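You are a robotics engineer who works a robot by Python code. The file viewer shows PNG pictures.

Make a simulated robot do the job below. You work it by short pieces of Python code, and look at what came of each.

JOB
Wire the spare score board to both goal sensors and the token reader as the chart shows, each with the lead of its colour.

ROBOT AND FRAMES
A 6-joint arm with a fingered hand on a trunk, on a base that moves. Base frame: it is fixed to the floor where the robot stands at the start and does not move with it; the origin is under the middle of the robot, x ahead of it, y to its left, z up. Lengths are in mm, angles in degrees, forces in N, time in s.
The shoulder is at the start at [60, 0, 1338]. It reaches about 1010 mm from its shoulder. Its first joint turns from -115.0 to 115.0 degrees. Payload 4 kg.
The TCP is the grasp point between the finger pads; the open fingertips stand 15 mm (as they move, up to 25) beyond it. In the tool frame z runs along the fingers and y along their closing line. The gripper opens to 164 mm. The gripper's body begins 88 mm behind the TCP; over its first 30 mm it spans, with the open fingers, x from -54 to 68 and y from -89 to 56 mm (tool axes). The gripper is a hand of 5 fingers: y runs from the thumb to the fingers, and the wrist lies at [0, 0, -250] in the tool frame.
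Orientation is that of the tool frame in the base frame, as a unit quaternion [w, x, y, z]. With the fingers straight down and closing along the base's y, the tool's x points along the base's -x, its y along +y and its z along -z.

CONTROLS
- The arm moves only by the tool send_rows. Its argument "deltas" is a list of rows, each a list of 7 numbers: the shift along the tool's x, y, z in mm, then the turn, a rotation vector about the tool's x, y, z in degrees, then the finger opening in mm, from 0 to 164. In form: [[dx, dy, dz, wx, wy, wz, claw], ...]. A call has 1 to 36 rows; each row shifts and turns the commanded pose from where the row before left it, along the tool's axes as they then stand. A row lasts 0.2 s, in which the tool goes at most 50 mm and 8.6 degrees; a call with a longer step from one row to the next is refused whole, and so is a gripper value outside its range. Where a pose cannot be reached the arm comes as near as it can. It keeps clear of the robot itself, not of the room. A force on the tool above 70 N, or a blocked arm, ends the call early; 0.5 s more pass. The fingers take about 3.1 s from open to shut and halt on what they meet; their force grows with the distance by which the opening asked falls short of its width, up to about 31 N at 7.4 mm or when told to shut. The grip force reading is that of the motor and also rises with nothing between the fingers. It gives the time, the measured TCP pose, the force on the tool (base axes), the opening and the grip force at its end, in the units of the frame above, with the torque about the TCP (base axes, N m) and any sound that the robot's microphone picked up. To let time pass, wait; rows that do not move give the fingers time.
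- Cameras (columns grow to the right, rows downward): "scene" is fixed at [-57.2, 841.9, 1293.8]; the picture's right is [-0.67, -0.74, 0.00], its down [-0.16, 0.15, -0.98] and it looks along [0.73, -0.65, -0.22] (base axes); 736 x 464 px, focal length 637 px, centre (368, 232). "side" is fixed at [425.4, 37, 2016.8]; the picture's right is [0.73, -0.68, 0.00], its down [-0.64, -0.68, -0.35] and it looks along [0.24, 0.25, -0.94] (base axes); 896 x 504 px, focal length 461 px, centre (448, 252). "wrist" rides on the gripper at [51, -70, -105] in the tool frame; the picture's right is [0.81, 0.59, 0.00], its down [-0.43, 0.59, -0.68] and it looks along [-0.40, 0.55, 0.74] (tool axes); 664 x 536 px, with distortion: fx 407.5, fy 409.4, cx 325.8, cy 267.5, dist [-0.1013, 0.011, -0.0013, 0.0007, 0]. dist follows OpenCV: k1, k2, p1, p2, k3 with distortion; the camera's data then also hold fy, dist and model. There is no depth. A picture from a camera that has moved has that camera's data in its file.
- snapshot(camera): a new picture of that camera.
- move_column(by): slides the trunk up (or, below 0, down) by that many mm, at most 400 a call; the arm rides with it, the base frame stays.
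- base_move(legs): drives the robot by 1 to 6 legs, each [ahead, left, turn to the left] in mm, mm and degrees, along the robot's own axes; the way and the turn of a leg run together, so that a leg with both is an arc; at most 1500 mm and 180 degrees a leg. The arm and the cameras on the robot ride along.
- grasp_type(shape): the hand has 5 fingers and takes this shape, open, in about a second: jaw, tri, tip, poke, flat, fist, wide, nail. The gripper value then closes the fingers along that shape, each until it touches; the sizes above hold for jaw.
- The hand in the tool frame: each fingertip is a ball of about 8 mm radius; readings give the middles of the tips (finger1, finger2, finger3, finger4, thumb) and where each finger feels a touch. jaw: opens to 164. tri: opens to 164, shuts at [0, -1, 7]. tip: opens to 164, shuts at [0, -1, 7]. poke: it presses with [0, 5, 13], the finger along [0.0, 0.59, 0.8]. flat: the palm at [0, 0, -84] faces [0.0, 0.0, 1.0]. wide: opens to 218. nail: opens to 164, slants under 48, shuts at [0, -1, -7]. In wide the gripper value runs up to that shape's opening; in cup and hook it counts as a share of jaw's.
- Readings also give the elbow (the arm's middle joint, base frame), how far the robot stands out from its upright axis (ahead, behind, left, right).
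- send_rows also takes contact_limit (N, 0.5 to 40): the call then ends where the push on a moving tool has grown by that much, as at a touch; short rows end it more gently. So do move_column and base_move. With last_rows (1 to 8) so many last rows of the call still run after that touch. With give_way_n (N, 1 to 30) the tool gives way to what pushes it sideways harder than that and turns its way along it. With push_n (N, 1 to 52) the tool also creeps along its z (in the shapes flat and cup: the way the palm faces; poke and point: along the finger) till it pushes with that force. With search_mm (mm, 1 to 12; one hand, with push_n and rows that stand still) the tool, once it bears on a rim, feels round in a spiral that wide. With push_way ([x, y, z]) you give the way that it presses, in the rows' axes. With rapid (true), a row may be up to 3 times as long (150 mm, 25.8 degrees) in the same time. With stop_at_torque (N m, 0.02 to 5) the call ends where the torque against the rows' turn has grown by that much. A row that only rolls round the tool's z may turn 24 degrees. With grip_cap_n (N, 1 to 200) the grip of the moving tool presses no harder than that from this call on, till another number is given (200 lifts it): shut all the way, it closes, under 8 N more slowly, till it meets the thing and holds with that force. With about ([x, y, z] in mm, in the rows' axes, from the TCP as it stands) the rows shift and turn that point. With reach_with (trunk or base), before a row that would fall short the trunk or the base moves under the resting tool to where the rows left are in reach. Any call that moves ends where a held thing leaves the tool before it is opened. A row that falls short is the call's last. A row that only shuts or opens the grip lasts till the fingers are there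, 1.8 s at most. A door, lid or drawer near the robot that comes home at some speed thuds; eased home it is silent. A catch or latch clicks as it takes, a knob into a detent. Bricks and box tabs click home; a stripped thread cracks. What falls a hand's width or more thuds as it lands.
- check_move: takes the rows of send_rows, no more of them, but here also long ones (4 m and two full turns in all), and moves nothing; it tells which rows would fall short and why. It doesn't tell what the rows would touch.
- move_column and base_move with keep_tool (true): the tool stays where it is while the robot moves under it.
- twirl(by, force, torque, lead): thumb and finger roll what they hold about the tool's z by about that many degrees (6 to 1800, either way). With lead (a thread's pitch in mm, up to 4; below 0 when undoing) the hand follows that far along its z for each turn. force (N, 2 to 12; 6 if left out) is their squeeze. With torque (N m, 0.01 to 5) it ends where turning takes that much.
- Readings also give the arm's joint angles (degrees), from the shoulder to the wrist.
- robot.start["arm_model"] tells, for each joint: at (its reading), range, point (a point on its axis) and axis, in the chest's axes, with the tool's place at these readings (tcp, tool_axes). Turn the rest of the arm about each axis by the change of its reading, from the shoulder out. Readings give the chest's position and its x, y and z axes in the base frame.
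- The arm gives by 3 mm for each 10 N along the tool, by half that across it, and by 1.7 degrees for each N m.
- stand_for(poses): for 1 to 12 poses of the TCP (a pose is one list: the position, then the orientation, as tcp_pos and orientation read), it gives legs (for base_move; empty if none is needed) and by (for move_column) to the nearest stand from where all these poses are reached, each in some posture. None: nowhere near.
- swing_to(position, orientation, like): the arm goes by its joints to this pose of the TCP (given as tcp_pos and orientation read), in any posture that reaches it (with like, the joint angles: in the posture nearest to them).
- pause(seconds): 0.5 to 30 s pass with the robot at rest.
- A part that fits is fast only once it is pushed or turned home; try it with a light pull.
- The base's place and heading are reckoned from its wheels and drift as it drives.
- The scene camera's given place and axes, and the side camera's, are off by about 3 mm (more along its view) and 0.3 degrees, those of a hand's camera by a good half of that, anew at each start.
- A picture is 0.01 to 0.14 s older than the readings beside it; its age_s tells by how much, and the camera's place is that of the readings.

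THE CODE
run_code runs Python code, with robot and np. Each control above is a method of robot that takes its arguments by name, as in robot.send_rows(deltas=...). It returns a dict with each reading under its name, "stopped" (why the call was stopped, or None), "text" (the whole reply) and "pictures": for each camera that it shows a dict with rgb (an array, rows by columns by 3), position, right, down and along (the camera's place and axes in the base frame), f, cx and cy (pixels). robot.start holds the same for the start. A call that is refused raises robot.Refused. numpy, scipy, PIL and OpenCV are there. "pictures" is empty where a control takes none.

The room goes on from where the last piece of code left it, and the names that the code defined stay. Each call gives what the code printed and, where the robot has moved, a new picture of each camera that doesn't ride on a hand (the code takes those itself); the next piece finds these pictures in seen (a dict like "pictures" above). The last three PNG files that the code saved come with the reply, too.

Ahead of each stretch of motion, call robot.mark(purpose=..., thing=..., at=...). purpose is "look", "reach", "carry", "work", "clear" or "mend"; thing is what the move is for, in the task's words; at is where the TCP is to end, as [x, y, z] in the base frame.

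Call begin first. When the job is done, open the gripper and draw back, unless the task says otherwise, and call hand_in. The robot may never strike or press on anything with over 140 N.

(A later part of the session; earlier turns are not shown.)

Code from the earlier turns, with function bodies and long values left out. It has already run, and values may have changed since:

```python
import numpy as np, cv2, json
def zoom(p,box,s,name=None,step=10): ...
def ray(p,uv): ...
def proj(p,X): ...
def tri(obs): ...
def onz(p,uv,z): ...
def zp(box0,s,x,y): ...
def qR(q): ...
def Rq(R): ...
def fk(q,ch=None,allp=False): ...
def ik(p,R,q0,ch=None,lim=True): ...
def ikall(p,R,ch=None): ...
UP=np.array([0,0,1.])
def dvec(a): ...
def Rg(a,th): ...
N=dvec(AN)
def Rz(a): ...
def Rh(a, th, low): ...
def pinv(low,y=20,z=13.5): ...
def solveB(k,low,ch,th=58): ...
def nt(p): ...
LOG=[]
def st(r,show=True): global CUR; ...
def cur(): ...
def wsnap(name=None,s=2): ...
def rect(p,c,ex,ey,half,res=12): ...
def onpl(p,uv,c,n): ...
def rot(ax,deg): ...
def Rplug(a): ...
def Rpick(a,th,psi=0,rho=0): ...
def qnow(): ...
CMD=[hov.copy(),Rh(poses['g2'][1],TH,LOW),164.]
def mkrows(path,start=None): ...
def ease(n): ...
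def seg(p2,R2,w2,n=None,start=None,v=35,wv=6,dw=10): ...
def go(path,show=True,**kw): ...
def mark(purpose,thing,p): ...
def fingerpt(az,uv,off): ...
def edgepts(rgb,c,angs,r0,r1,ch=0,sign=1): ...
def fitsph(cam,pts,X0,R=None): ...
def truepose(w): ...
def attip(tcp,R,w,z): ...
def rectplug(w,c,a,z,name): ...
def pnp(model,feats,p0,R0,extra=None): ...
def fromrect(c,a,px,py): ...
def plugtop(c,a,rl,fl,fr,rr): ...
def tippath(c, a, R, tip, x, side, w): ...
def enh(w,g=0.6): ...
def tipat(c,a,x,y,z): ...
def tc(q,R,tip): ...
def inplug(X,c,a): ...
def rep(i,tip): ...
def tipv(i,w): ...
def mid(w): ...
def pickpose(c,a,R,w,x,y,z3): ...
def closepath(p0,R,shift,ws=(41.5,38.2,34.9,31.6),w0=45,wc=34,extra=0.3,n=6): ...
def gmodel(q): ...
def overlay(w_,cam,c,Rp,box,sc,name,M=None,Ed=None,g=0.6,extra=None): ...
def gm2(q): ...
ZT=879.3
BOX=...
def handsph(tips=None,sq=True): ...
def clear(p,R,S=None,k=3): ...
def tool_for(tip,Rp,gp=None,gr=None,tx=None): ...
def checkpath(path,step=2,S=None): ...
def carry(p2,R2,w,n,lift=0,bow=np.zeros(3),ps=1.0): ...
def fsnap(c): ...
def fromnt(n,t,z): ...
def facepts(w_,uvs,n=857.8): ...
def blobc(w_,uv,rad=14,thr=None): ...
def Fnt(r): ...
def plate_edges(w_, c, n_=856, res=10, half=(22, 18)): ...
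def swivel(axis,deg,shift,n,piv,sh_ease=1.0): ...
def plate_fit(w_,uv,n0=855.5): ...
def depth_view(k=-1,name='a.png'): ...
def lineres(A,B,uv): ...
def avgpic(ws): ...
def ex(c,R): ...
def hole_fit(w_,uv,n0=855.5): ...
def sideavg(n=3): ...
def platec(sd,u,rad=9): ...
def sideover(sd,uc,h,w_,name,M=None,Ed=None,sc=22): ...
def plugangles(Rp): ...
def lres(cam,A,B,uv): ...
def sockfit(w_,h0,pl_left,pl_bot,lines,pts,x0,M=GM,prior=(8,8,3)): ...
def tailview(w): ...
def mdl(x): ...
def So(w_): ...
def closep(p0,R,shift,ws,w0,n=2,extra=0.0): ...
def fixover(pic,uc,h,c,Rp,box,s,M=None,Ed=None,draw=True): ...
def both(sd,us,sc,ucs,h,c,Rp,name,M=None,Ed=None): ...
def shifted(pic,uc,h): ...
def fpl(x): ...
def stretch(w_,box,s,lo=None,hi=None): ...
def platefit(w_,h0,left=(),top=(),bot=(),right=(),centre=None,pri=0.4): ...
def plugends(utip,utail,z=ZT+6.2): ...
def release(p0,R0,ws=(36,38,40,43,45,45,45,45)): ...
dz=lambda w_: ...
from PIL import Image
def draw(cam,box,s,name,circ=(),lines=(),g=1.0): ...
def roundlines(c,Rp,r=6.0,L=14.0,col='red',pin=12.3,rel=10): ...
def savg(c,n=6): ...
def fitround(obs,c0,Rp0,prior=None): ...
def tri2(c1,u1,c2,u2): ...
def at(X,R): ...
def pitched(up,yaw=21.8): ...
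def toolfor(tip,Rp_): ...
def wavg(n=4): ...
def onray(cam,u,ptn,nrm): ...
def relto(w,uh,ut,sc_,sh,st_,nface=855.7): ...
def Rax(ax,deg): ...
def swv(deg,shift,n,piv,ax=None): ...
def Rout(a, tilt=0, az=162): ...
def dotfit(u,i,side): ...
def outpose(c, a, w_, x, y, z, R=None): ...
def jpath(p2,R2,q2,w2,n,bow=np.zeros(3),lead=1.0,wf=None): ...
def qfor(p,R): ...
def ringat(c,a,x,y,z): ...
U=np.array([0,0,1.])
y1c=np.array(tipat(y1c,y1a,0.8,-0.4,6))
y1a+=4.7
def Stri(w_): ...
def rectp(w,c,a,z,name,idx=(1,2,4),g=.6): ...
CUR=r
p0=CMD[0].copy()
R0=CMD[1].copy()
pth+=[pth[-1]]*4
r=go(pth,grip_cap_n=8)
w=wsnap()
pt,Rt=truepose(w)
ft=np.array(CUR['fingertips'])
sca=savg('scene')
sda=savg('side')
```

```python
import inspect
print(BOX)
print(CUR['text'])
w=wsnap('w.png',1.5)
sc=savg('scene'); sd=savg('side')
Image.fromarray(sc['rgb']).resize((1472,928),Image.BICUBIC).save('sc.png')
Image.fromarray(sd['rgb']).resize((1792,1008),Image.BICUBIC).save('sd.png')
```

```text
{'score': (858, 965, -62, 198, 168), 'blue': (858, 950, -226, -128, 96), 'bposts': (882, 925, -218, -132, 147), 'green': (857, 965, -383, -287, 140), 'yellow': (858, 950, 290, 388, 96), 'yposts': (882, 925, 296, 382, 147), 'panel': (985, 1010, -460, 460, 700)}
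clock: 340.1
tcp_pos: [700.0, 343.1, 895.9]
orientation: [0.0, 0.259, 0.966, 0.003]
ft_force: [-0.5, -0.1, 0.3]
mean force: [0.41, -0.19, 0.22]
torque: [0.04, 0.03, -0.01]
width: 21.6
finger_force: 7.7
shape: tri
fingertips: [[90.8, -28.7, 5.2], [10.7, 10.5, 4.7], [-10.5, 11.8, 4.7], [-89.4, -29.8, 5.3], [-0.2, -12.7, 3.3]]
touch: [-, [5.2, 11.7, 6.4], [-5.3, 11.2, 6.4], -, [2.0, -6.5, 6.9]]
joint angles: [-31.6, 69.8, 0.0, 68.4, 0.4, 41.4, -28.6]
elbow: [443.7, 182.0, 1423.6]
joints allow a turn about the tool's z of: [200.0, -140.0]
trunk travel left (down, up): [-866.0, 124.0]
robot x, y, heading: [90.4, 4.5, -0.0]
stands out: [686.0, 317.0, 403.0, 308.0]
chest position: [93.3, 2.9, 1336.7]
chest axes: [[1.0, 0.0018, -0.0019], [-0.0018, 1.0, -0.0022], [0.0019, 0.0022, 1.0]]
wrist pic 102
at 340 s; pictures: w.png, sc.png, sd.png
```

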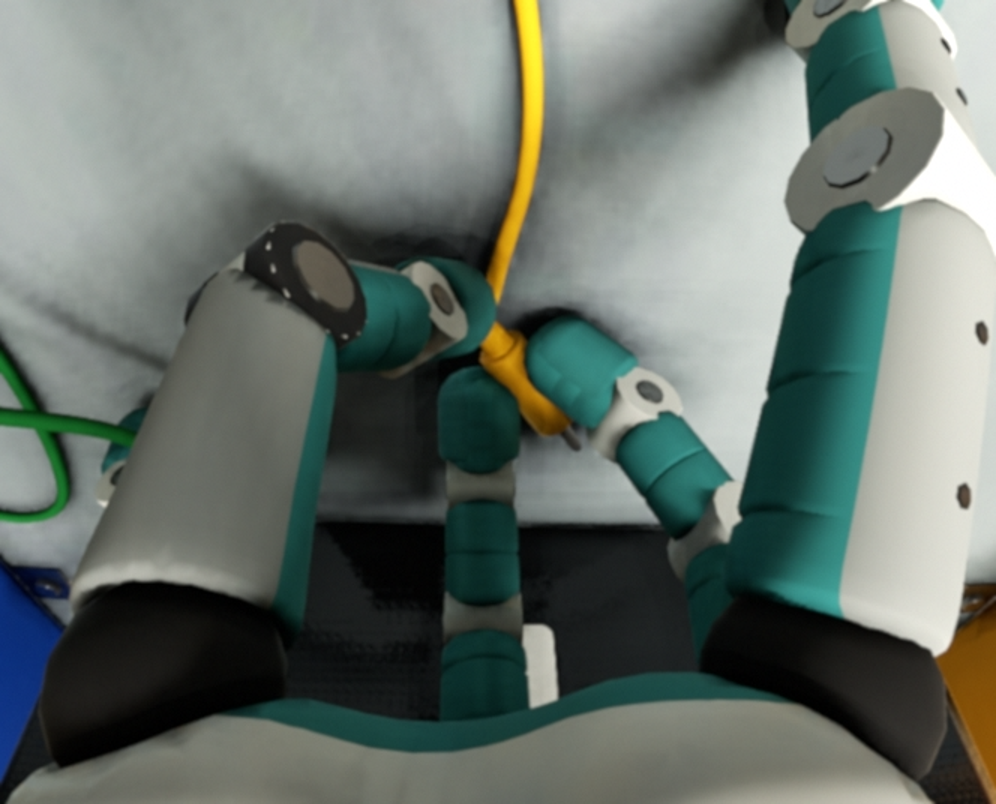

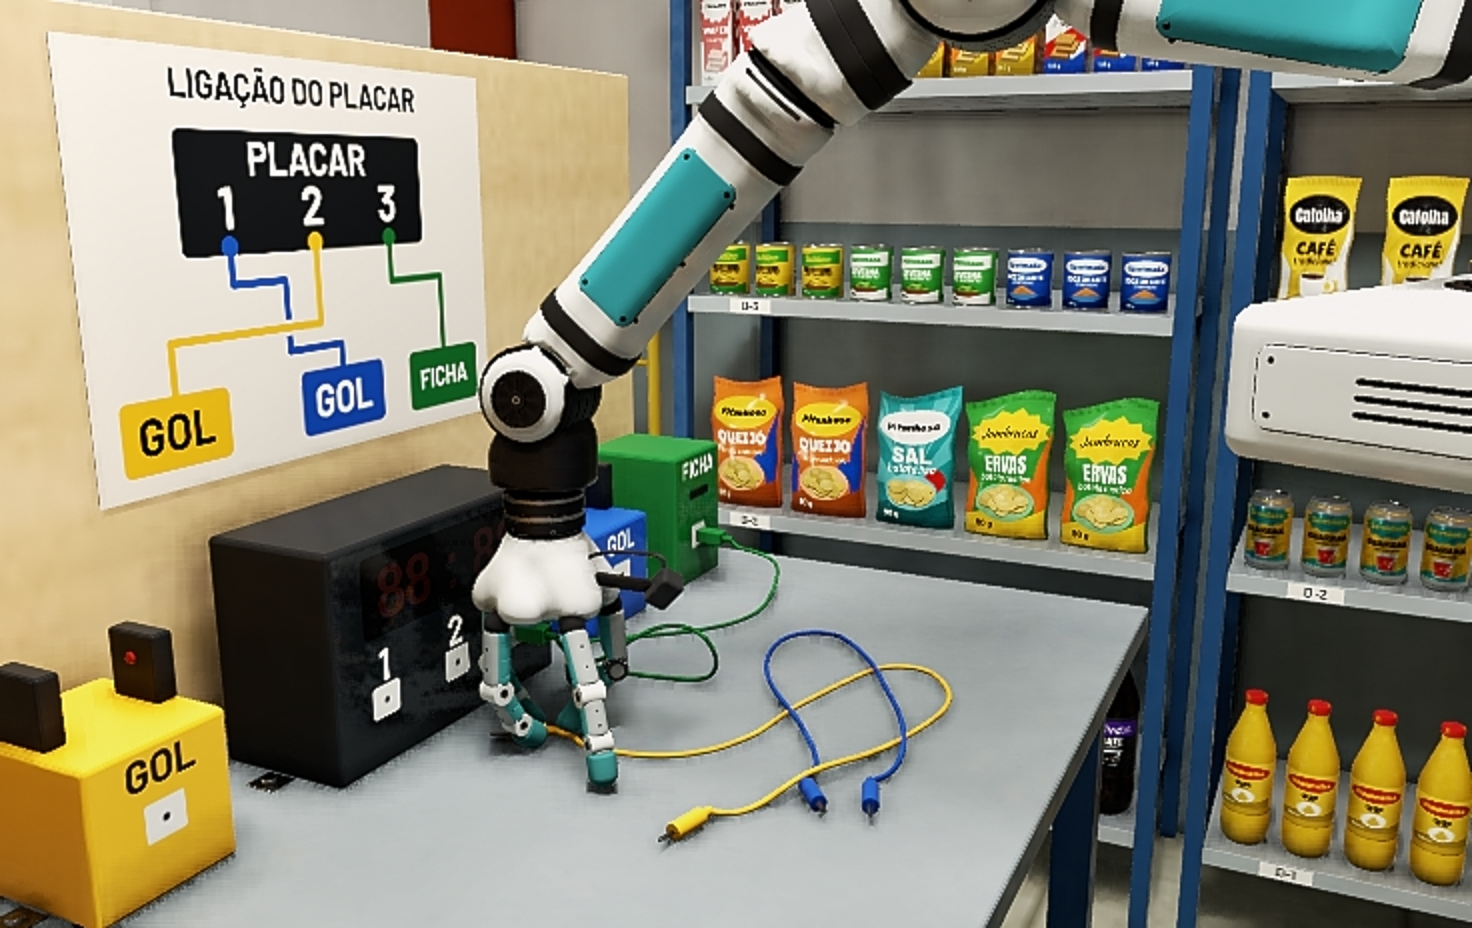

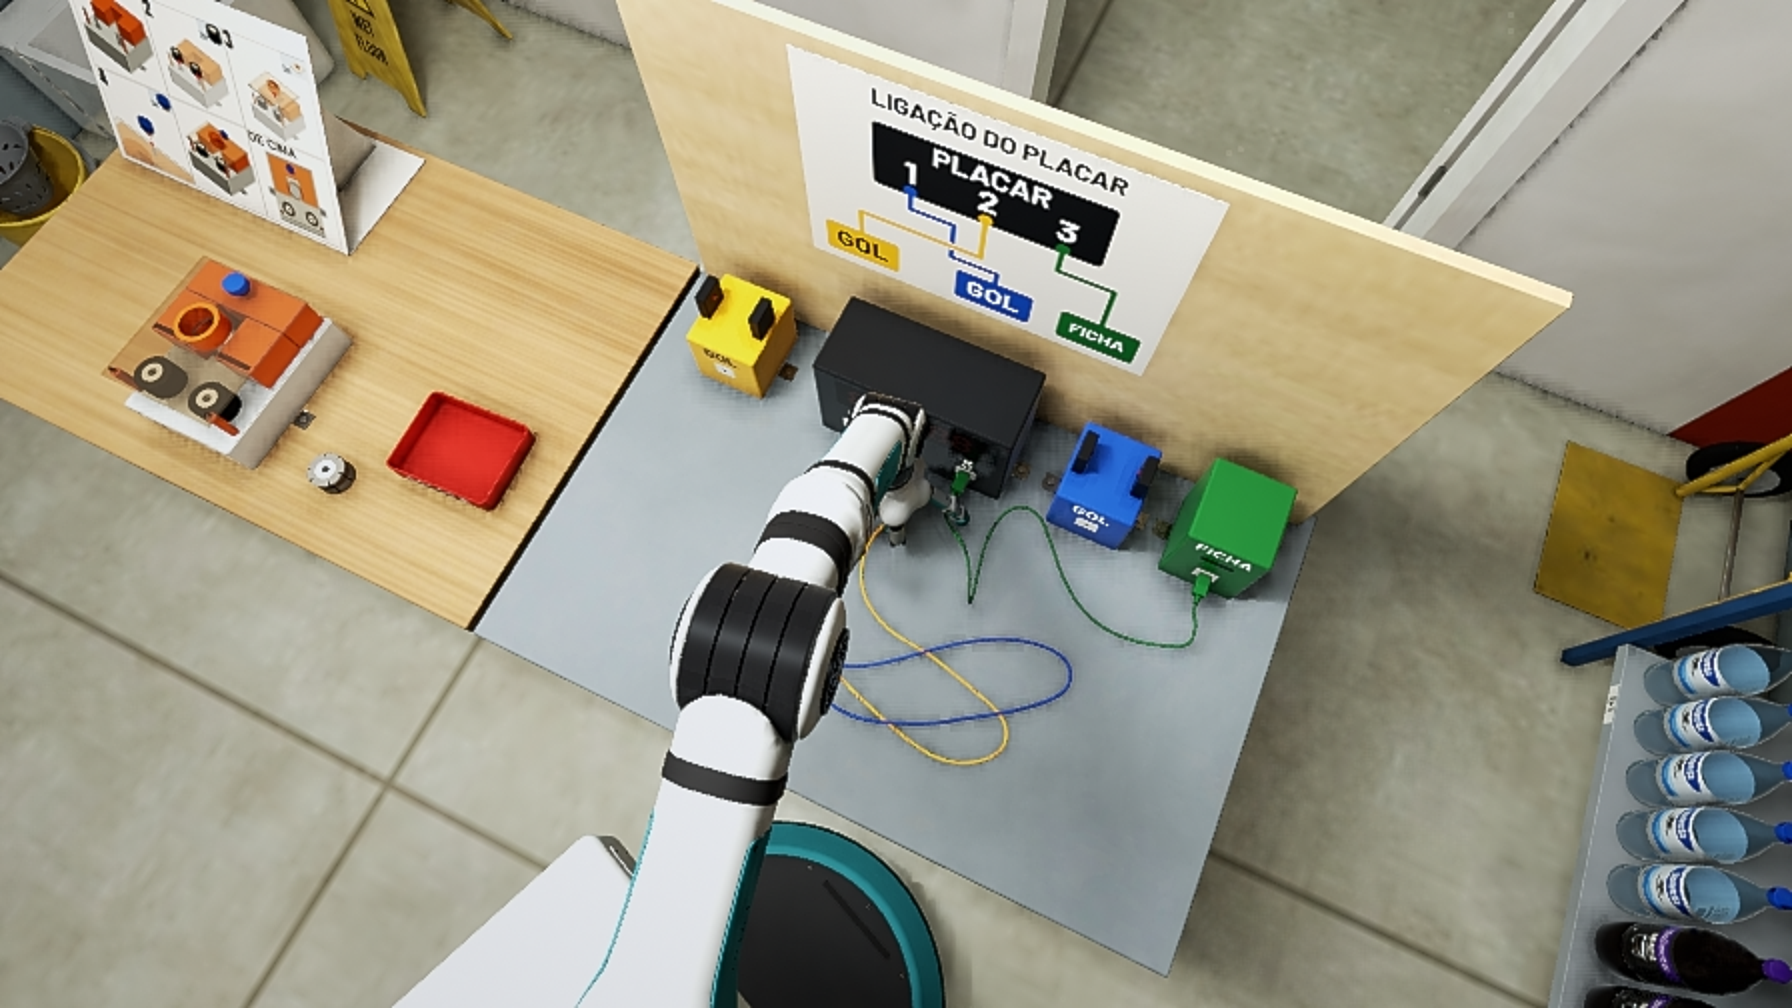

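```python
p0=CMD[0].copy(); R0=CMD[1].copy()
mark('carry','yellow lead plug',p0+UP*70-N*4)
path=[(p0+UP*z-N*(4*z/70),R0,17.5) for z in (3,8,15,25,37,50,62,70)]
r=go(path)
w=wsnap('w.png',1.5)
sc=savg('scene'); zoom(sc,(200,250,380,400),6,'sc.png')
```

```text
t 342.3 tcp [695.7, 339.4, 960.5] nt [771.99  56.77 960.5 ] F [-0.3, -1.0, -0.4] M [-0.01, 0.0, -0.02] w 18.5 gf 0.0 stop stopped in row 8: the held thing left the tool; the commanded pose is now the measured one
  q [-31.7, 61.1, 0.0, 74.4, 0.4, 44.1, -28.6] chest [93.5, 3.1, 1336.7]
  err [-0.19 -2.01 -5.1 ] [0.03 0.11 0.11] tips [[112.8, -35.8, -10.3], [10.6, 14.8, 7.4], [-11.2, 15.7, 7.5], [-112.6, -36.1, -10.2], [0.3, -16.9, 5.4]]
  >> touch: [-, [5.4, 16.3, 15.4], [-5.3, 16.3, 14.5], -, -]
  >> joints allow a turn about the tool's z of: [200.0, -140.0]
  >> stopped in row 8: the held thing left the tool; the commanded pose is now the measured one
wrist pic 103
at 344 s; pictures: scene, side, w.png, sc.png
```

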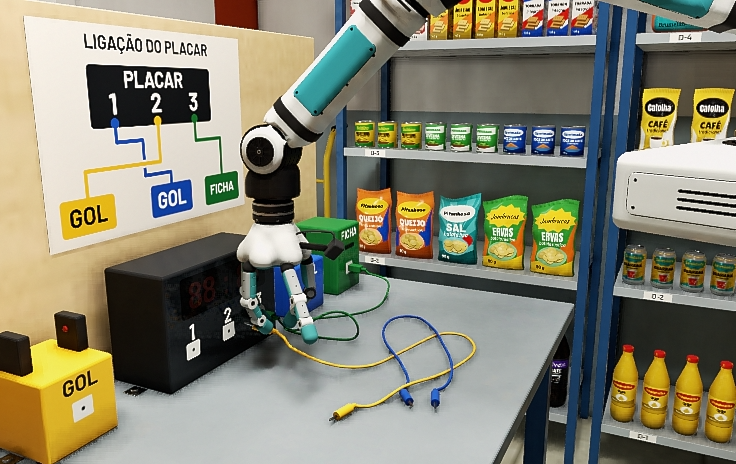

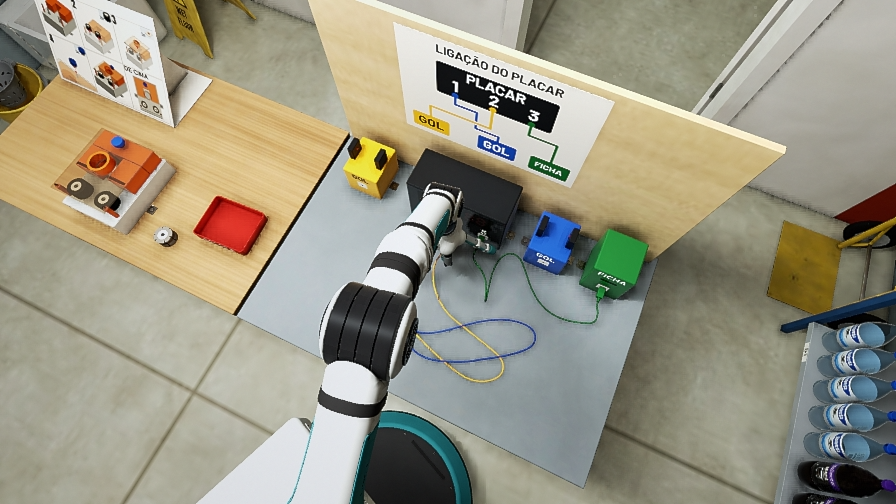

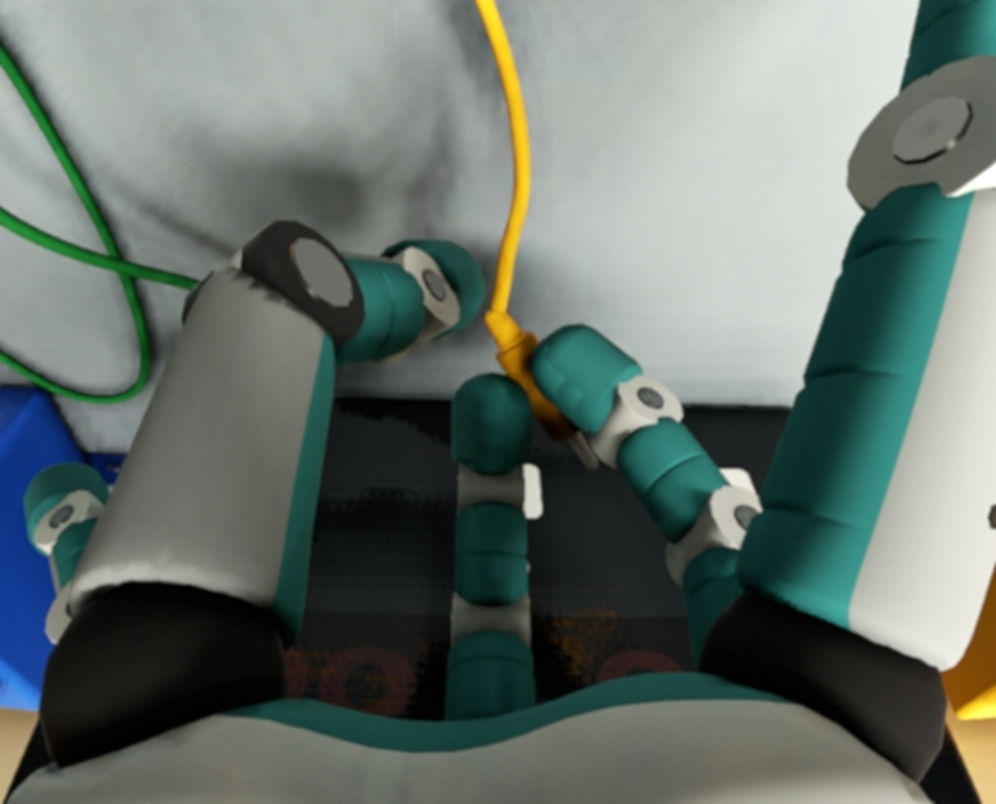

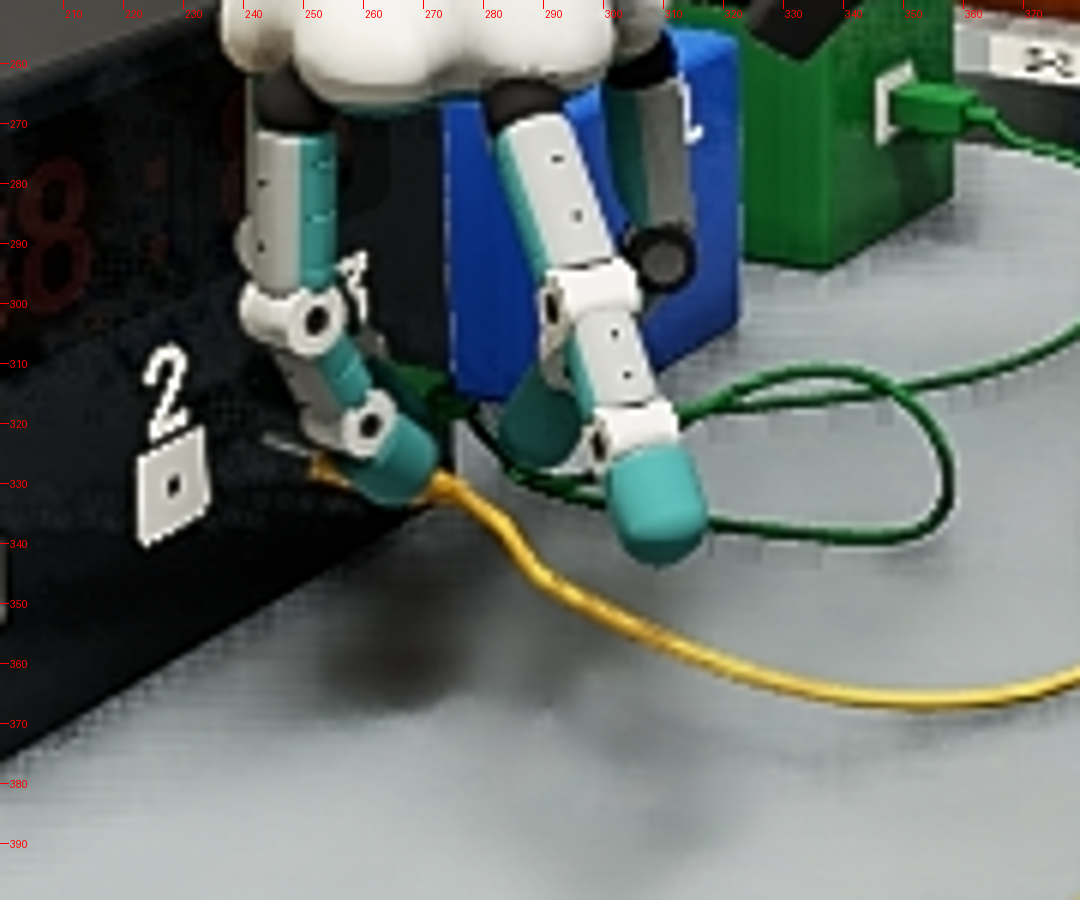

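```python
print(len(LOG))
last=None
for i,l in enumerate(LOG):
    try:
        tp=np.array(l['fingertips']); rho=np.hypot(tp[:,0],tp[:,1]).round(0)
        tc=l.get('touch')
        print(i,l['clock'],l['shape'],'nt',nt(l['tcp_pos']).round(0),'w',l['width'],'gf',l['finger_force'],'rho',rho,'z',tp[:,2].round(0),'T',''.join('-' if (t is None or t=='-') else 'x' for t in tc) if isinstance(tc,list) else tc,(l['stopped'] or '')[:45])
    except Exception as e: print(i,'err',e)
```

```text
85.  938.] w 44.7 gf 0.0 rho [31. 29. 30. 30. 31.] z [8. 6. 6. 6. 7.] T None 
36 112.0 jaw nt [ 749. -382.  915.] w 44.3 gf 0.1 rho [31. 29. 31. 30. 31.] z [8. 6. 7. 6. 7.] T --x-- stopped in row 12: the force on the tool chan
37 118.2 jaw nt [ 749. -383.  911.] w 34.0 gf 19.6 rho [ 8. 11. 14. 16. 13.] z [-3. -0.  0. -1.  0.] T --xx- 
38 130.3 jaw nt [ 805. -327.  941.] w 21.4 gf 20.3 rho [ 7.  8. 14. 15. 11.] z [-1.  2.  4.  3.  3.] T --xx- 
39 137.3 jaw nt [ 822. -318.  936.] w 21.4 gf 20.1 rho [ 7.  8. 14. 15. 11.] z [-1.  2.  4.  3.  3.] T --xx- 
40 141.6 jaw nt [ 828. -319.  936.] w 21.4 gf 20.5 rho [ 7.  8. 14. 15. 11.] z [-1.  2.  4.  3.  3.] T --xx- stopped in row 10: the force on the tool chan
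41 145.2 jaw nt [ 830. -316.  937.] w 21.4 gf 19.8 rho [ 7.  8. 14. 15. 11.] z [-1.  2.  4.  3.  3.] T --xx- stopped in row 7: the force on the tool chang
42 148.7 jaw nt [ 830. -316.  938.] w 21.4 gf 20.5 rho [ 7.  8. 14. 15. 11.] z [-1.  2.  4.  3.  3.] T --xx- stopped in row 6: the force on the tool chang
43 153.3 jaw nt [ 826. -318.  938.] w 21.0 gf 19.7 rho [ 7.  7. 14. 13. 11.] z [-1.  1.  4.  3.  3.] T --xx- 
44 157.7 jaw nt [ 829. -317.  934.] w 20.2 gf 20.0 rho [ 7.  7. 16. 13. 11.] z [-1.  1.  4.  2.  3.] T --xx- stopped in row 9: the force on the tool chang
45 160.2 jaw nt [ 832. -318.  932.] w 19.7 gf 31.2 rho [ 5.  7. 16. 12. 11.] z [-1.  1.  4.  2.  3.] T ---x- 
46 165.5 jaw nt [ 833. -320.  929.] w 0.0 gf 9.9 rho [ 8.  7. 19. 16.  7.] z [11. 10.  7.  6.  9.] T --xx- 
47 167.7 jaw nt [ 836. -319.  928.] w 0.0 gf 31.3 rho [10. 28. 15. 19.  2.] z [  8. -11.   4.   1.   4.] T None 
48 169.8 jaw nt [ 798. -308.  975.] w 43.9 gf 0.0 rho [29. 29. 30. 29. 30.] z [7. 7. 7. 6. 6.] T None 
49 174.1 jaw nt [ 816. -355.  936.] w 45.6 gf 0.0 rho [30. 31. 31. 30. 32.] z [6. 7. 6. 6. 6.] T None 
50 177.2 jaw nt [ 819. -359.  918.] w 45.7 gf 0.1 rho [30. 31. 30. 30. 32.] z [6. 7. 6. 6. 6.] T --x-- stopped in row 13: the force on the tool chan
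51 184.2 jaw nt [ 824. -356.  916.] w 30.9 gf 20.0 rho [ 8.  8. 16. 16. 13.] z [-2. -2.  1.  1.  1.] T --xx- 
52 188.7 jaw nt [ 808. -335.  945.] w 30.9 gf 19.9 rho [ 8.  8. 17. 16. 13.] z [-2. -2.  2.  1.  1.] T --xx- 
53 192.0 jaw nt [ 822. -337.  944.] w 30.9 gf 20.2 rho [ 8.  8. 17. 16. 13.] z [-2. -2.  2.  1.  1.] T --xx- 
54 195.5 jaw nt [ 820. -338.  939.] w 30.9 gf 20.0 rho [ 8.  7. 16. 15. 13.] z [-2. -3.  1.  1.  1.] T --xx- stopped in row 9: the force on the tool chang
55 199.1 jaw nt [ 824. -332.  940.] w 30.9 gf 20.0 rho [ 8.  7. 16. 15. 13.] z [-2. -3.  1.  1.  1.] T --xx- stopped in row 9: the force on the tool chang
56 202.6 jaw nt [ 834. -334.  942.] w 31.2 gf 25.8 rho [ 7.  6. 17. 15. 12.] z [-2. -3.  1.  1.  0.] T --xx- 
57 204.8 jaw nt [ 835. -333.  941.] w 31.0 gf 26.1 rho [ 7.  8. 17. 15. 12.] z [-2. -3.  1.  1.  0.] T --xx- 
58 207.2 jaw nt [ 832. -334.  941.] w 30.9 gf 26.1 rho [ 7.  8. 17. 14. 12.] z [-2. -3.  1.  1.  0.] T --xx- 
59 211.6 jaw nt [ 787. -335.  980.] w 45.3 gf 0.0 rho [31. 31. 30. 30. 30.] z [7. 7. 5. 6. 7.] T None 
60 215.9 jaw nt [658. 131. 933.] w 44.7 gf 0.1 rho [30. 30. 29. 30. 30.] z [7. 7. 6. 6. 7.] T None 
61 218.3 jaw nt [657. 130. 912.] w 44.4 gf 0.0 rho [30. 30. 29. 30. 30.] z [7. 7. 6. 6. 7.] T --x-- stopped in row 9: the force on the tool chang
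62 221.5 jaw nt [658. 129. 910.] w 0.0 gf 19.6 rho [10.  4. 11.  9.  7.] z [8. 9. 7. 7. 8.] T None 
63 223.6 jaw nt [656. 132. 914.] w 43.0 gf 0.1 rho [30. 30. 30. 30. 31.] z [7. 6. 6. 7. 7.] T None 
64 227.5 jaw nt [656. 134. 906.] w 0.1 gf 8.0 rho [12.  9. 11. 12.  7.] z [ 9. 11. 11. 10.  8.] T None 
65 241.7 jaw nt [659. 138. 913.] w 46.8 gf 0.1 rho [30. 30. 33. 32. 30.] z [7. 6. 6. 4. 6.] T None 
66 243.9 jaw nt [654. 132. 909.] w 43.9 gf 0.1 rho [31. 30. 29. 29. 30.] z [7. 5. 7. 6. 6.] T --x-- stopped in row 9: the force on the tool chang
67 246.0 jaw nt [654. 132. 905.] w 30.7 gf 0.0 rho [23. 23. 24. 23. 22.] z [6. 7. 6. 6. 7.] T None 
68 247.9 jaw nt [654. 132. 905.] w 23.8 gf 0.1 rho [20. 20. 20. 21. 20.] z [6. 6. 7. 7. 7.] T --xx- 
69 249.7 jaw nt [654. 132. 903.] w 18.5 gf 0.0 rho [16. 16. 17. 17. 17.] z [6. 5. 6. 8. 7.] T --xx- 
70 251.7 jaw nt [653. 131. 916.] w 19.1 gf 0.0 rho [16. 16. 18. 18. 17.] z [6. 5. 7. 6. 7.] T --xx- 
71 254.2 jaw nt [653. 131. 916.] w 14.4 gf 7.9 rho [10.  8. 14. 13. 13.] z [4. 2. 7. 5. 5.] T --xx- 
72 257.4 jaw nt [661. 127. 901.] w 14.4 gf 7.7 rho [10.  8. 14. 13. 13.] z [4. 2. 7. 5. 5.] T --xx- stopped in row 13: the force on the tool chan
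73 259.0 jaw nt [661. 128. 899.] w 14.3 gf 7.6 rho [10.  8. 15. 12. 13.] z [4. 2. 5. 5. 5.] T --xx- 
74 264.2 jaw nt [798.  65. 934.] w 14.3 gf 7.7 rho [10.  8. 14. 13. 13.] z [4. 2. 6. 6. 5.] T --xx- 
75 265.4 jaw nt [818.  64. 938.] w 14.3 gf 8.4 rho [10.  8. 15. 13. 13.] z [4. 2. 6. 6. 5.] T --xx- 
76 268.6 jaw nt [823.  66. 937.] w 14.4 gf 8.0 rho [10.  8. 15. 13. 12.] z [4. 2. 6. 6. 4.] T --xx- stopped in row 10: the force on the tool chan
77 270.1 jaw nt [826.  67. 937.] w 14.4 gf 8.2 rho [10.  8. 15. 13. 12.] z [4. 2. 6. 6. 4.] T --xx- 
78 273.6 jaw nt [830.  66. 941.] w 10.6 gf 0.0 rho [13. 14. 14. 14. 14.] z [6. 6. 8. 6. 7.] T None 
79 280.5 jaw nt [783.  60. 916.] w 33.9 gf 0.0 rho [25. 25. 25. 24. 25.] z [6. 7. 7. 6. 5.] T None 
80 283.2 jaw nt [786.  61. 896.] w 33.9 gf 0.1 rho [25. 25. 25. 24. 25.] z [6. 7. 7. 6. 5.] T --x-- stopped in row 11: the force on the tool chan
81 285.7 jaw nt [794.  62. 897.] w 14.5 gf 0.0 rho [12. 12. 11. 12. 14.] z [5. 5. 5. 5. 5.] T None 
82 286.4 jaw nt [794.  62. 897.] w 15.0 gf 0.2 rho [16. 15. 16. 15. 15.] z [6. 6. 7. 6. 6.] T --x-- 
83 289.9 jaw nt [758.  56. 896.] w 7.8 gf 0.0 rho [12. 12. 12. 11. 12.] z [7. 6. 6. 6. 7.] T -x--- 
84 291.9 jaw nt [754.  52. 910.] w 37.3 gf 0.1 rho [26. 26. 25. 26. 26.] z [6. 6. 6. 7. 7.] T None 
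85 294.7 jaw nt [763.  50. 899.] w 37.0 gf 0.0 rho [26. 26. 27. 26. 26.] z [6. 7. 6. 7. 7.] T None stopped in row 11: the force on the tool chan
86 296.7 jaw nt [767.  51. 897.] w 27.8 gf 0.0 rho [21. 19. 20. 21. 23.] z [6. 6. 6. 5. 5.] T None 
87 298.6 jaw nt [779.  61. 905.] w 40.7 gf 0.1 rho [28. 28. 28. 28. 28.] z [6. 7. 6. 6. 6.] T None 
88 301.1 jaw nt [777.  57. 896.] w 40.8 gf 0.1 rho [28. 27. 28. 28. 27.] z [6. 6. 6. 6. 6.] T -x--x stopped in row 10: the force on the tool chan
89 303.9 jaw nt [777.  58. 896.] w 23.3 gf 0.2 rho [20. 20. 22. 21. 21.] z [7. 8. 7. 7. 6.] T --xx- 
90 306.9 jaw nt [776.  57. 898.] w 16.7 gf 0.1 rho [17. 17. 17. 17. 16.] z [7. 7. 7. 7. 7.] T --xx- 
91 309.2 jaw nt [777.  58. 895.] w 15.2 gf 8.5 rho [13. 10. 13. 17.  9.] z [5. 4. 5. 6. 3.] T --xx- 
92 310.6 jaw nt [770.  56. 897.] w 39.2 gf 0.1 rho [26. 27. 28. 28. 28.] z [6. 7. 6. 6. 6.] T None 
93 314.9 jaw nt [764.  53. 897.] w 19.8 gf 0.1 rho [19. 19. 19. 20. 18.] z [6. 8. 8. 9. 6.] T -xxx- 
94 321.1 jaw nt [771.  57. 897.] w 16.6 gf 0.1 rho [16. 17. 18. 18. 17.] z [7. 7. 7. 7. 7.] T -xxx- 
95 322.6 jaw nt [770.  58. 907.] w 13.5 gf 0.1 rho [15. 16. 15. 15. 15.] z [8. 7. 6. 7. 7.] T None 
96 326.3 jaw nt [737.  62. 968.] w 59.4 gf 0.0 rho [37. 38. 37. 38. 38.] z [6. 6. 7. 6. 7.] T None 
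97 327.2 tri nt [737.  62. 968.] w 154.1 gf 0.2 rho [109.  89.  88. 112.  90.] z [-4.  7.  6. -4.  7.] T None 
98 331.1 tri nt [776.  58. 907.] w 39.9 gf 0.0 rho [117.  28.  29. 117.  28.] z [-10.   7.   7. -10.   6.] T None 
99 333.6 tri nt [777.  59. 896.] w 39.8 gf 0.1 rho [117.  28.  28. 117.  28.] z [-10.   7.   7. -10.   6.] T -xx-- stopped in row 10: the force on the tool chan
100 334.7 tri nt [777.  59. 896.] w 33.1 gf 5.0 rho [106.  19.  19. 105.  17.] z [-1.  4.  4.  0.  3.] T -xx-- stopped in row 2: the held thing left the too
101 335.7 tri nt [777.  59. 896.] w 28.8 gf 0.0 rho [104.  17.  19. 100.  17.] z [1. 5. 5. 2. 4.] T -xx-- 
102 340.1 tri nt [777.  59. 896.] w 21.6 gf 7.7 rho [95. 15. 16. 94. 13.] z [5. 5. 5. 5. 3.] T -xx-x 
103 342.3 tri nt [772.  57. 960.] w 18.5 gf 0.0 rho [118.  18.  19. 118.  17.] z [-10.   7.   8. -10.   5.] T -xx-- stopped in row 8: the held thing left the too
at 344 s; pictures: none, as the robot has not moved
```

```python
for i,l in enumerate(LOG[:36]):
    tp=np.array(l['fingertips']); rho=np.hypot(tp[:,0],tp[:,1]).round(0)
    print(i,l['clock'],l['shape'],'nt',nt(l['tcp_pos']).round(0),'w',l['width'],'gf',l['finger_force'],'rho',rho,'z',tp[:,2].round(0),(l['stopped'] or '')[:35])
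for i in range(68,78): print(i,LOG[i]['fingertips'][2:4],LOG[i]['touch'])
for i in range(98,104): print(i,LOG[i]['fingertips'],LOG[i]['touch'])
w=wavg(4); zoom(enh(w,.6),(280,170,440,330),7,'w.png')
zoom(enh(sc,.7),(235,305,295,350),16,'sc.png',5)
```

```text
0 1.6 jaw nt [ 443. -387. 1256.] w 163.9 gf 0.0 rho [90. 89. 91. 90. 91.] z [7. 7. 8. 8. 7.] 
1 7.4 jaw nt [ 725. -312. 1046.] w 163.9 gf 0.1 rho [90. 89. 91. 90. 91.] z [8. 7. 8. 8. 7.] 
2 10.2 jaw nt [ 717. -355.  958.] w 51.1 gf 0.0 rho [35. 34. 34. 35. 33.] z [6. 6. 6. 6. 6.] 
3 11.9 jaw nt [ 710. -369.  918.] w 42.5 gf 0.1 rho [30. 29. 30. 30. 30.] z [7. 7. 6. 7. 7.] 
4 13.7 jaw nt [ 710. -367.  913.] w 42.5 gf 0.1 rho [30. 29. 30. 30. 30.] z [7. 7. 6. 7. 7.] stopped in row 7: the force on the 
5 15.8 jaw nt [ 711. -367.  910.] w 32.0 gf 21.8 rho [ 8.  9. 13. 15. 12.] z [-2. -2. -1.  1.  1.] 
6 17.5 jaw nt [ 710. -368.  916.] w 43.5 gf 0.1 rho [29. 28. 27. 29. 29.] z [6. 6. 6. 6. 6.] 
7 20.3 jaw nt [ 684. -370.  924.] w 43.6 gf 0.1 rho [29. 29. 29. 31. 30.] z [6. 7. 6. 8. 6.] 
8 22.7 jaw nt [ 676. -369.  927.] w 43.5 gf 0.1 rho [29. 29. 29. 29. 30.] z [6. 7. 6. 7. 6.] stopped in row 9: the force on the 
9 25.1 jaw nt [ 695. -376.  927.] w 43.8 gf 0.1 rho [29. 29. 29. 30. 30.] z [6. 7. 6. 6. 6.] 
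10 27.4 jaw nt [ 700. -376.  926.] w 43.8 gf 0.1 rho [29. 29. 29. 30. 30.] z [6. 7. 6. 6. 6.] stopped in row 9: the force on the 
11 29.1 jaw nt [ 684. -369.  929.] w 44.1 gf 0.1 rho [29. 29. 32. 30. 30.] z [6. 7. 7. 6. 6.] 
12 30.7 jaw nt [ 677. -367.  924.] w 43.6 gf 0.0 rho [29. 29. 30. 30. 30.] z [6. 7. 6. 6. 6.] 
13 32.5 jaw nt [ 698. -378.  922.] w 43.5 gf 0.0 rho [29. 29. 29. 30. 30.] z [6. 7. 6. 6. 6.] 
14 34.4 jaw nt [ 699. -379.  921.] w 43.9 gf 0.0 rho [29. 29. 29. 30. 30.] z [6. 7. 6. 6. 6.] stopped in row 7: the force on the 
15 37.2 jaw nt [ 667. -364.  924.] w 43.9 gf 0.1 rho [29. 29. 31. 30. 30.] z [6. 7. 7. 6. 6.] 
16 39.6 jaw nt [ 699. -370.  922.] w 22.7 gf 0.0 rho [20. 20. 19. 20. 19.] z [7. 6. 7. 7. 8.] 
17 41.8 jaw nt [ 701. -371.  918.] w 22.6 gf 0.0 rho [20. 20. 18. 20. 20.] z [7. 6. 6. 7. 7.] stopped in row 8: the force on the 
18 44.5 jaw nt [ 671. -359.  919.] w 22.8 gf 0.1 rho [20. 20. 20. 20. 20.] z [7. 6. 7. 7. 7.] 
19 47.0 jaw nt [ 651. -349.  920.] w 22.9 gf 0.1 rho [20. 20. 19. 19. 20.] z [7. 6. 7. 7. 7.] 
20 48.5 jaw nt [ 649. -346.  924.] w 44.0 gf 0.1 rho [30. 30. 31. 31. 30.] z [6. 7. 7. 6. 6.] 
21 51.2 jaw nt [ 646. -346.  918.] w 44.0 gf 0.1 rho [30. 30. 30. 31. 30.] z [6. 7. 7. 6. 6.] stopped in row 9: the force on the 
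22 54.7 jaw nt [ 650. -342.  916.] w 3.6 gf 20.0 rho [10. 10.  5. 20.  6.] z [8. 8. 5. 7. 5.] 
23 56.2 jaw nt [ 655. -343.  925.] w 44.8 gf 0.1 rho [30. 30. 33. 29. 28.] z [6. 6. 5. 6. 7.] 
24 59.3 jaw nt [ 654. -353.  914.] w 44.9 gf 0.1 rho [31. 31. 30. 30. 29.] z [6. 6. 6. 6. 7.] stopped in row 12: the force on the
25 66.3 jaw nt [ 655. -351.  912.] w 33.1 gf 19.9 rho [ 8.  9. 15. 15. 12.] z [-2. -2.  1.  0. -0.] 
26 67.7 jaw nt [ 656. -350.  935.] w 33.1 gf 20.0 rho [ 8.  9. 15. 15. 12.] z [-2. -2.  1.  0. -0.] 
27 77.6 jaw nt [801.   7. 943.] w 33.1 gf 19.8 rho [ 8.  9. 15. 15. 12.] z [-2. -2.  1.  0. -0.] 
28 79.6 jaw nt [822.   0. 933.] w 33.1 gf 19.5 rho [ 8.  9. 15. 15. 12.] z [-2. -2.  1.  0. -0.] 
29 84.2 jaw nt [833.   0. 934.] w 33.2 gf 20.0 rho [ 8.  9. 15. 15. 12.] z [-2. -2.  1.  0. -0.] stopped in row 11: the force on the
30 88.6 jaw nt [831.   1. 932.] w 26.5 gf 20.5 rho [ 8.  8. 15. 14. 11.] z [-1. -1.  2.  1.  1.] 
31 94.8 jaw nt [835.   2. 933.] w 21.6 gf 19.8 rho [ 8.  7. 15. 13. 10.] z [-1. -1.  3.  2.  3.] 
32 98.7 jaw nt [839.   6. 931.] w 5.9 gf 0.1 rho [ 7.  9. 20. 18.  8.] z [6. 7. 7. 6. 7.] 
33 100.4 jaw nt [831.   4. 933.] w 5.0 gf 12.7 rho [ 7.  7. 17. 14.  8.] z [5. 6. 5. 4. 6.] 
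34 103.5 jaw nt [795.  20. 959.] w 45.1 gf 0.0 rho [31. 29. 30. 32. 30.] z [8. 6. 6. 6. 6.] 
35 109.1 jaw nt [ 742. -385.  938.] w 44.7 gf 0.0 rho [31. 29. 30. 30. 31.] z [8. 6. 6. 6. 7.] 
68 [[-11.7, 16.8, 6.8], [-19.5, -7.6, 7.4]] [None, None, [-17.8, 16.1, 10.4], [-22.6, -3.1, 11.4], None]
69 [[-9.2, 14.7, 6.1], [-15.8, -7.2, 7.6]] [None, None, [-13.3, 10.6, 8.3], [-16.2, -2.2, 9.9], None]
70 [[-10.5, 14.8, 6.6], [-17.2, -6.2, 6.5]] [None, None, [-12.6, 9.7, 7.7], [-16.7, -1.2, 8.0], None]
71 [[-4.2, 13.7, 6.8], [-10.9, -6.6, 5.4]] [None, None, [-5.1, 9.6, 5.4], [-9.1, -3.9, 5.9], None]
72 [[-4.2, 13.7, 6.8], [-10.9, -6.6, 5.4]] [None, None, [-4.4, 9.8, 5.9], [-8.3, -3.4, 5.9], None]
73 [[-4.2, 14.3, 4.9], [-10.2, -7.2, 5.2]] [None, None, [-2.8, 10.5, 5.7], [-8.7, -6.2, 6.3], None]
74 [[-4.2, 13.7, 5.5], [-11.8, -5.7, 5.7]] [None, None, [-4.5, 10.2, 5.9], [-8.3, -4.6, 6.5], None]
75 [[-5.2, 14.2, 6.3], [-11.8, -5.7, 5.7]] [None, None, [-3.7, 9.8, 6.3], [-8.8, -3.6, 6.3], None]
76 [[-5.2, 14.2, 6.3], [-11.8, -5.7, 5.7]] [None, None, [-5.1, 10.6, 5.8], [-9.3, -3.0, 7.0], None]
77 [[-5.2, 14.2, 6.3], [-11.8, -5.7, 5.7]] [None, None, [-4.4, 10.3, 7.5], [-9.8, -3.2, 9.2], None]
Traceback (most recent call last):
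  File "code189", line 5, in <module>
    for i in range(98,104): print(i,LOG[i]['fingertips'],LOG[i]['touch'])
                                                         ~~~~~~^^^^^^^^^
KeyError: 'touch'
at 344 s; pictures: none, as the robot has not moved
```

```python
import re,ast
def touches(l):
    m=re.search(r'touch: (.*)',l['text'])
    if not m: return [None]*5
    s=re.sub(r'(?<=[\[ ])-(?=[,\]])','None',m.group(1))
    return ast.literal_eval(s)
AZ=[342,54,126,198,270]
for i,l in enumerate(LOG):
    tc=touches(l)
    for k in range(5):
        if tc[k] is not None and i>=59:
            tp=np.array(l['fingertips'][k]); d=np.array(tc[k])-tp
            a=np.radians(AZ[k]); inw=-np.array([np.cos(a),np.sin(a),0]); lat=np.array([-np.sin(a),np.cos(a),0])
            R=qR(l['orientation']); pw=np.array(l['tcp_pos'])+R@np.array(tc[k])
            print(i,'f',k+1,'gf',l['finger_force'],'in/lat/z',np.round([d@inw,d@lat,d[2]],1),'|d|',np.linalg.norm(d).round(1),'touch z',pw[2].round(1),'tipz',(np.array(l['tcp_pos'])+R@tp)[2].round(1))
w=wavg(4); zoom(enh(w,.6),(280,170,440,330),7,'w.png')
zoom(enh(sc,.7),(235,305,295,350),16,'sc.png',5)
```

```text
61 f 3 gf 0.0 in/lat/z [-4.7  5.4  5.3] |d| 8.9 touch z 881.3 tipz 890.0
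66 f 3 gf 0.1 in/lat/z [-5.8  4.6  4.8] |d| 8.8 touch z 880.1 tipz 888.5
68 f 3 gf 0.1 in/lat/z [-3.   5.3  3.6] |d| 7.1 touch z 882.8 tipz 889.2
68 f 4 gf 0.1 in/lat/z [-1.6 -5.2  4. ] |d| 6.8 touch z 882.8 tipz 888.6
69 f 3 gf 0.0 in/lat/z [0.9 5.7 2.2] |d| 6.2 touch z 886.0 tipz 889.4
69 f 4 gf 0.0 in/lat/z [ 1.2 -4.9  2.3] |d| 5.5 touch z 885.5 tipz 888.5
70 f 3 gf 0.0 in/lat/z [2.9 4.7 1.1] |d| 5.6 touch z 900.5 tipz 901.6
70 f 4 gf 0.0 in/lat/z [ 2.  -4.6  1.5] |d| 5.2 touch z 899.9 tipz 901.7
71 f 3 gf 7.9 in/lat/z [ 2.8  3.1 -1.4] |d| 4.4 touch z 906.8 tipz 905.5
71 f 4 gf 7.9 in/lat/z [ 2.5 -2.   0.5] |d| 3.3 touch z 906.6 tipz 906.4
72 f 3 gf 7.7 in/lat/z [ 3.   2.5 -0.9] |d| 4.0 touch z 892.1 tipz 890.7
72 f 4 gf 7.7 in/lat/z [ 3.5 -2.2  0.5] |d| 4.2 touch z 892.4 tipz 891.5
73 f 3 gf 7.6 in/lat/z [3.9 1.1 0.8] |d| 4.1 touch z 890.4 tipz 889.0
73 f 4 gf 7.6 in/lat/z [ 1.7 -0.5  1.1] |d| 2.1 touch z 889.7 tipz 889.5
74 f 3 gf 7.7 in/lat/z [2.7 2.3 0.4] |d| 3.5 touch z 924.1 tipz 923.8
74 f 4 gf 7.7 in/lat/z [3.7 0.  0.8] |d| 3.8 touch z 924.4 tipz 922.7
75 f 3 gf 8.4 in/lat/z [4.4 1.4 0. ] |d| 4.6 touch z 928.9 tipz 926.7
75 f 4 gf 8.4 in/lat/z [ 3.5 -1.1  0.6] |d| 3.7 touch z 928.3 tipz 927.0
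76 f 3 gf 8.0 in/lat/z [ 3.   2.  -0.5] |d| 3.6 touch z 927.2 tipz 926.0
76 f 4 gf 8.0 in/lat/z [ 3.2 -1.8  1.3] |d| 3.9 touch z 926.5 tipz 926.2
77 f 3 gf 8.2 in/lat/z [3.6 1.6 1.2] |d| 4.2 touch z 926.2 tipz 925.5
77 f 4 gf 8.2 in/lat/z [ 2.7 -1.8  3.5] |d| 4.7 touch z 924.3 tipz 925.7
80 f 3 gf 0.1 in/lat/z [1.1 3.3 8.9] |d| 9.5 touch z 880.5 tipz 889.4
82 f 3 gf 0.2 in/lat/z [ 1.8 -0.6  8.7] |d| 8.9 touch z 881.2 tipz 889.9
83 f 2 gf 0.0 in/lat/z [ 3.4 -1.1  6.3] |d| 7.2 touch z 882.9 tipz 889.2
88 f 2 gf 0.1 in/lat/z [ 0.7 -1.6  8.9] |d| 9.1 touch z 881.1 tipz 890.0
88 f 5 gf 0.1 in/lat/z [-2.7  1.8  9.4] |d| 9.9 touch z 880.7 tipz 890.2
89 f 3 gf 0.2 in/lat/z [3.6 1.4 6.9] |d| 7.9 touch z 882.5 tipz 889.5
89 f 4 gf 0.2 in/lat/z [ 3.4 -2.3  5.6] |d| 6.9 touch z 883.7 tipz 889.3
90 f 3 gf 0.1 in/lat/z [2.1 3.9 1.9] |d| 4.8 touch z 889.4 tipz 891.3
90 f 4 gf 0.1 in/lat/z [ 3.6 -3.6  2.2] |d| 5.5 touch z 888.7 tipz 890.9
91 f 3 gf 8.5 in/lat/z [3.6 0.4 2.5] |d| 4.4 touch z 888.2 tipz 890.7
91 f 4 gf 8.5 in/lat/z [ 2.9 -5.3  2.3] |d| 6.4 touch z 887.6 tipz 889.9
93 f 2 gf 0.1 in/lat/z [ 1.6 -4.   9.2] |d| 10.1 touch z 879.5 tipz 888.8
93 f 3 gf 0.1 in/lat/z [1.8 3.5 7.4] |d| 8.4 touch z 881.8 tipz 889.2
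93 f 4 gf 0.1 in/lat/z [ 2.3 -1.6  4. ] |d| 4.9 touch z 883.9 tipz 888.0
94 f 2 gf 0.1 in/lat/z [ 1.1 -3.9  9.2] |d| 10.1 touch z 880.8 tipz 890.1
94 f 3 gf 0.1 in/lat/z [0.1 5.4 3.5] |d| 6.4 touch z 886.8 tipz 890.3
94 f 4 gf 0.1 in/lat/z [ 2.5 -0.3  6.9] |d| 7.4 touch z 884.0 tipz 890.9
99 f 2 gf 0.1 in/lat/z [ 1.  -3.4  8.5] |d| 9.2 touch z 880.6 tipz 889.2
99 f 3 gf 0.1 in/lat/z [0.9 5.7 9.8] |d| 11.4 touch z 879.8 tipz 889.6
100 f 2 gf 5.0 in/lat/z [4.9 5.5 3.1] |d| 8.0 touch z 889.1 tipz 892.2
100 f 3 gf 5.0 in/lat/z [ 4.9 -6.2  3.5] |d| 8.6 touch z 888.8 tipz 892.3
101 f 2 gf 0.0 in/lat/z [3.  3.9 2.8] |d| 5.6 touch z 889.1 tipz 891.9
101 f 3 gf 0.0 in/lat/z [ 4.8 -4.8  3.2] |d| 7.5 touch z 888.2 tipz 891.4
102 f 2 gf 7.7 in/lat/z [2.3 5.2 1.7] |d| 5.9 touch z 889.6 tipz 891.3
102 f 3 gf 7.7 in/lat/z [ 3.5 -3.9  1.7] |d| 5.5 touch z 889.6 tipz 891.3
102 f 5 gf 7.7 in/lat/z [6.2 2.2 3.6] |d| 7.5 touch z 889.0 tipz 892.5
103 f 2 gf 0.0 in/lat/z [1.8 5.1 8. ] |d| 9.7 touch z 945.2 tipz 953.2
103 f 3 gf 0.0 in/lat/z [ 3.  -5.1  7. ] |d| 9.2 touch z 946.1 tipz 953.0
at 344 s; pictures: w.png, sc.png
```

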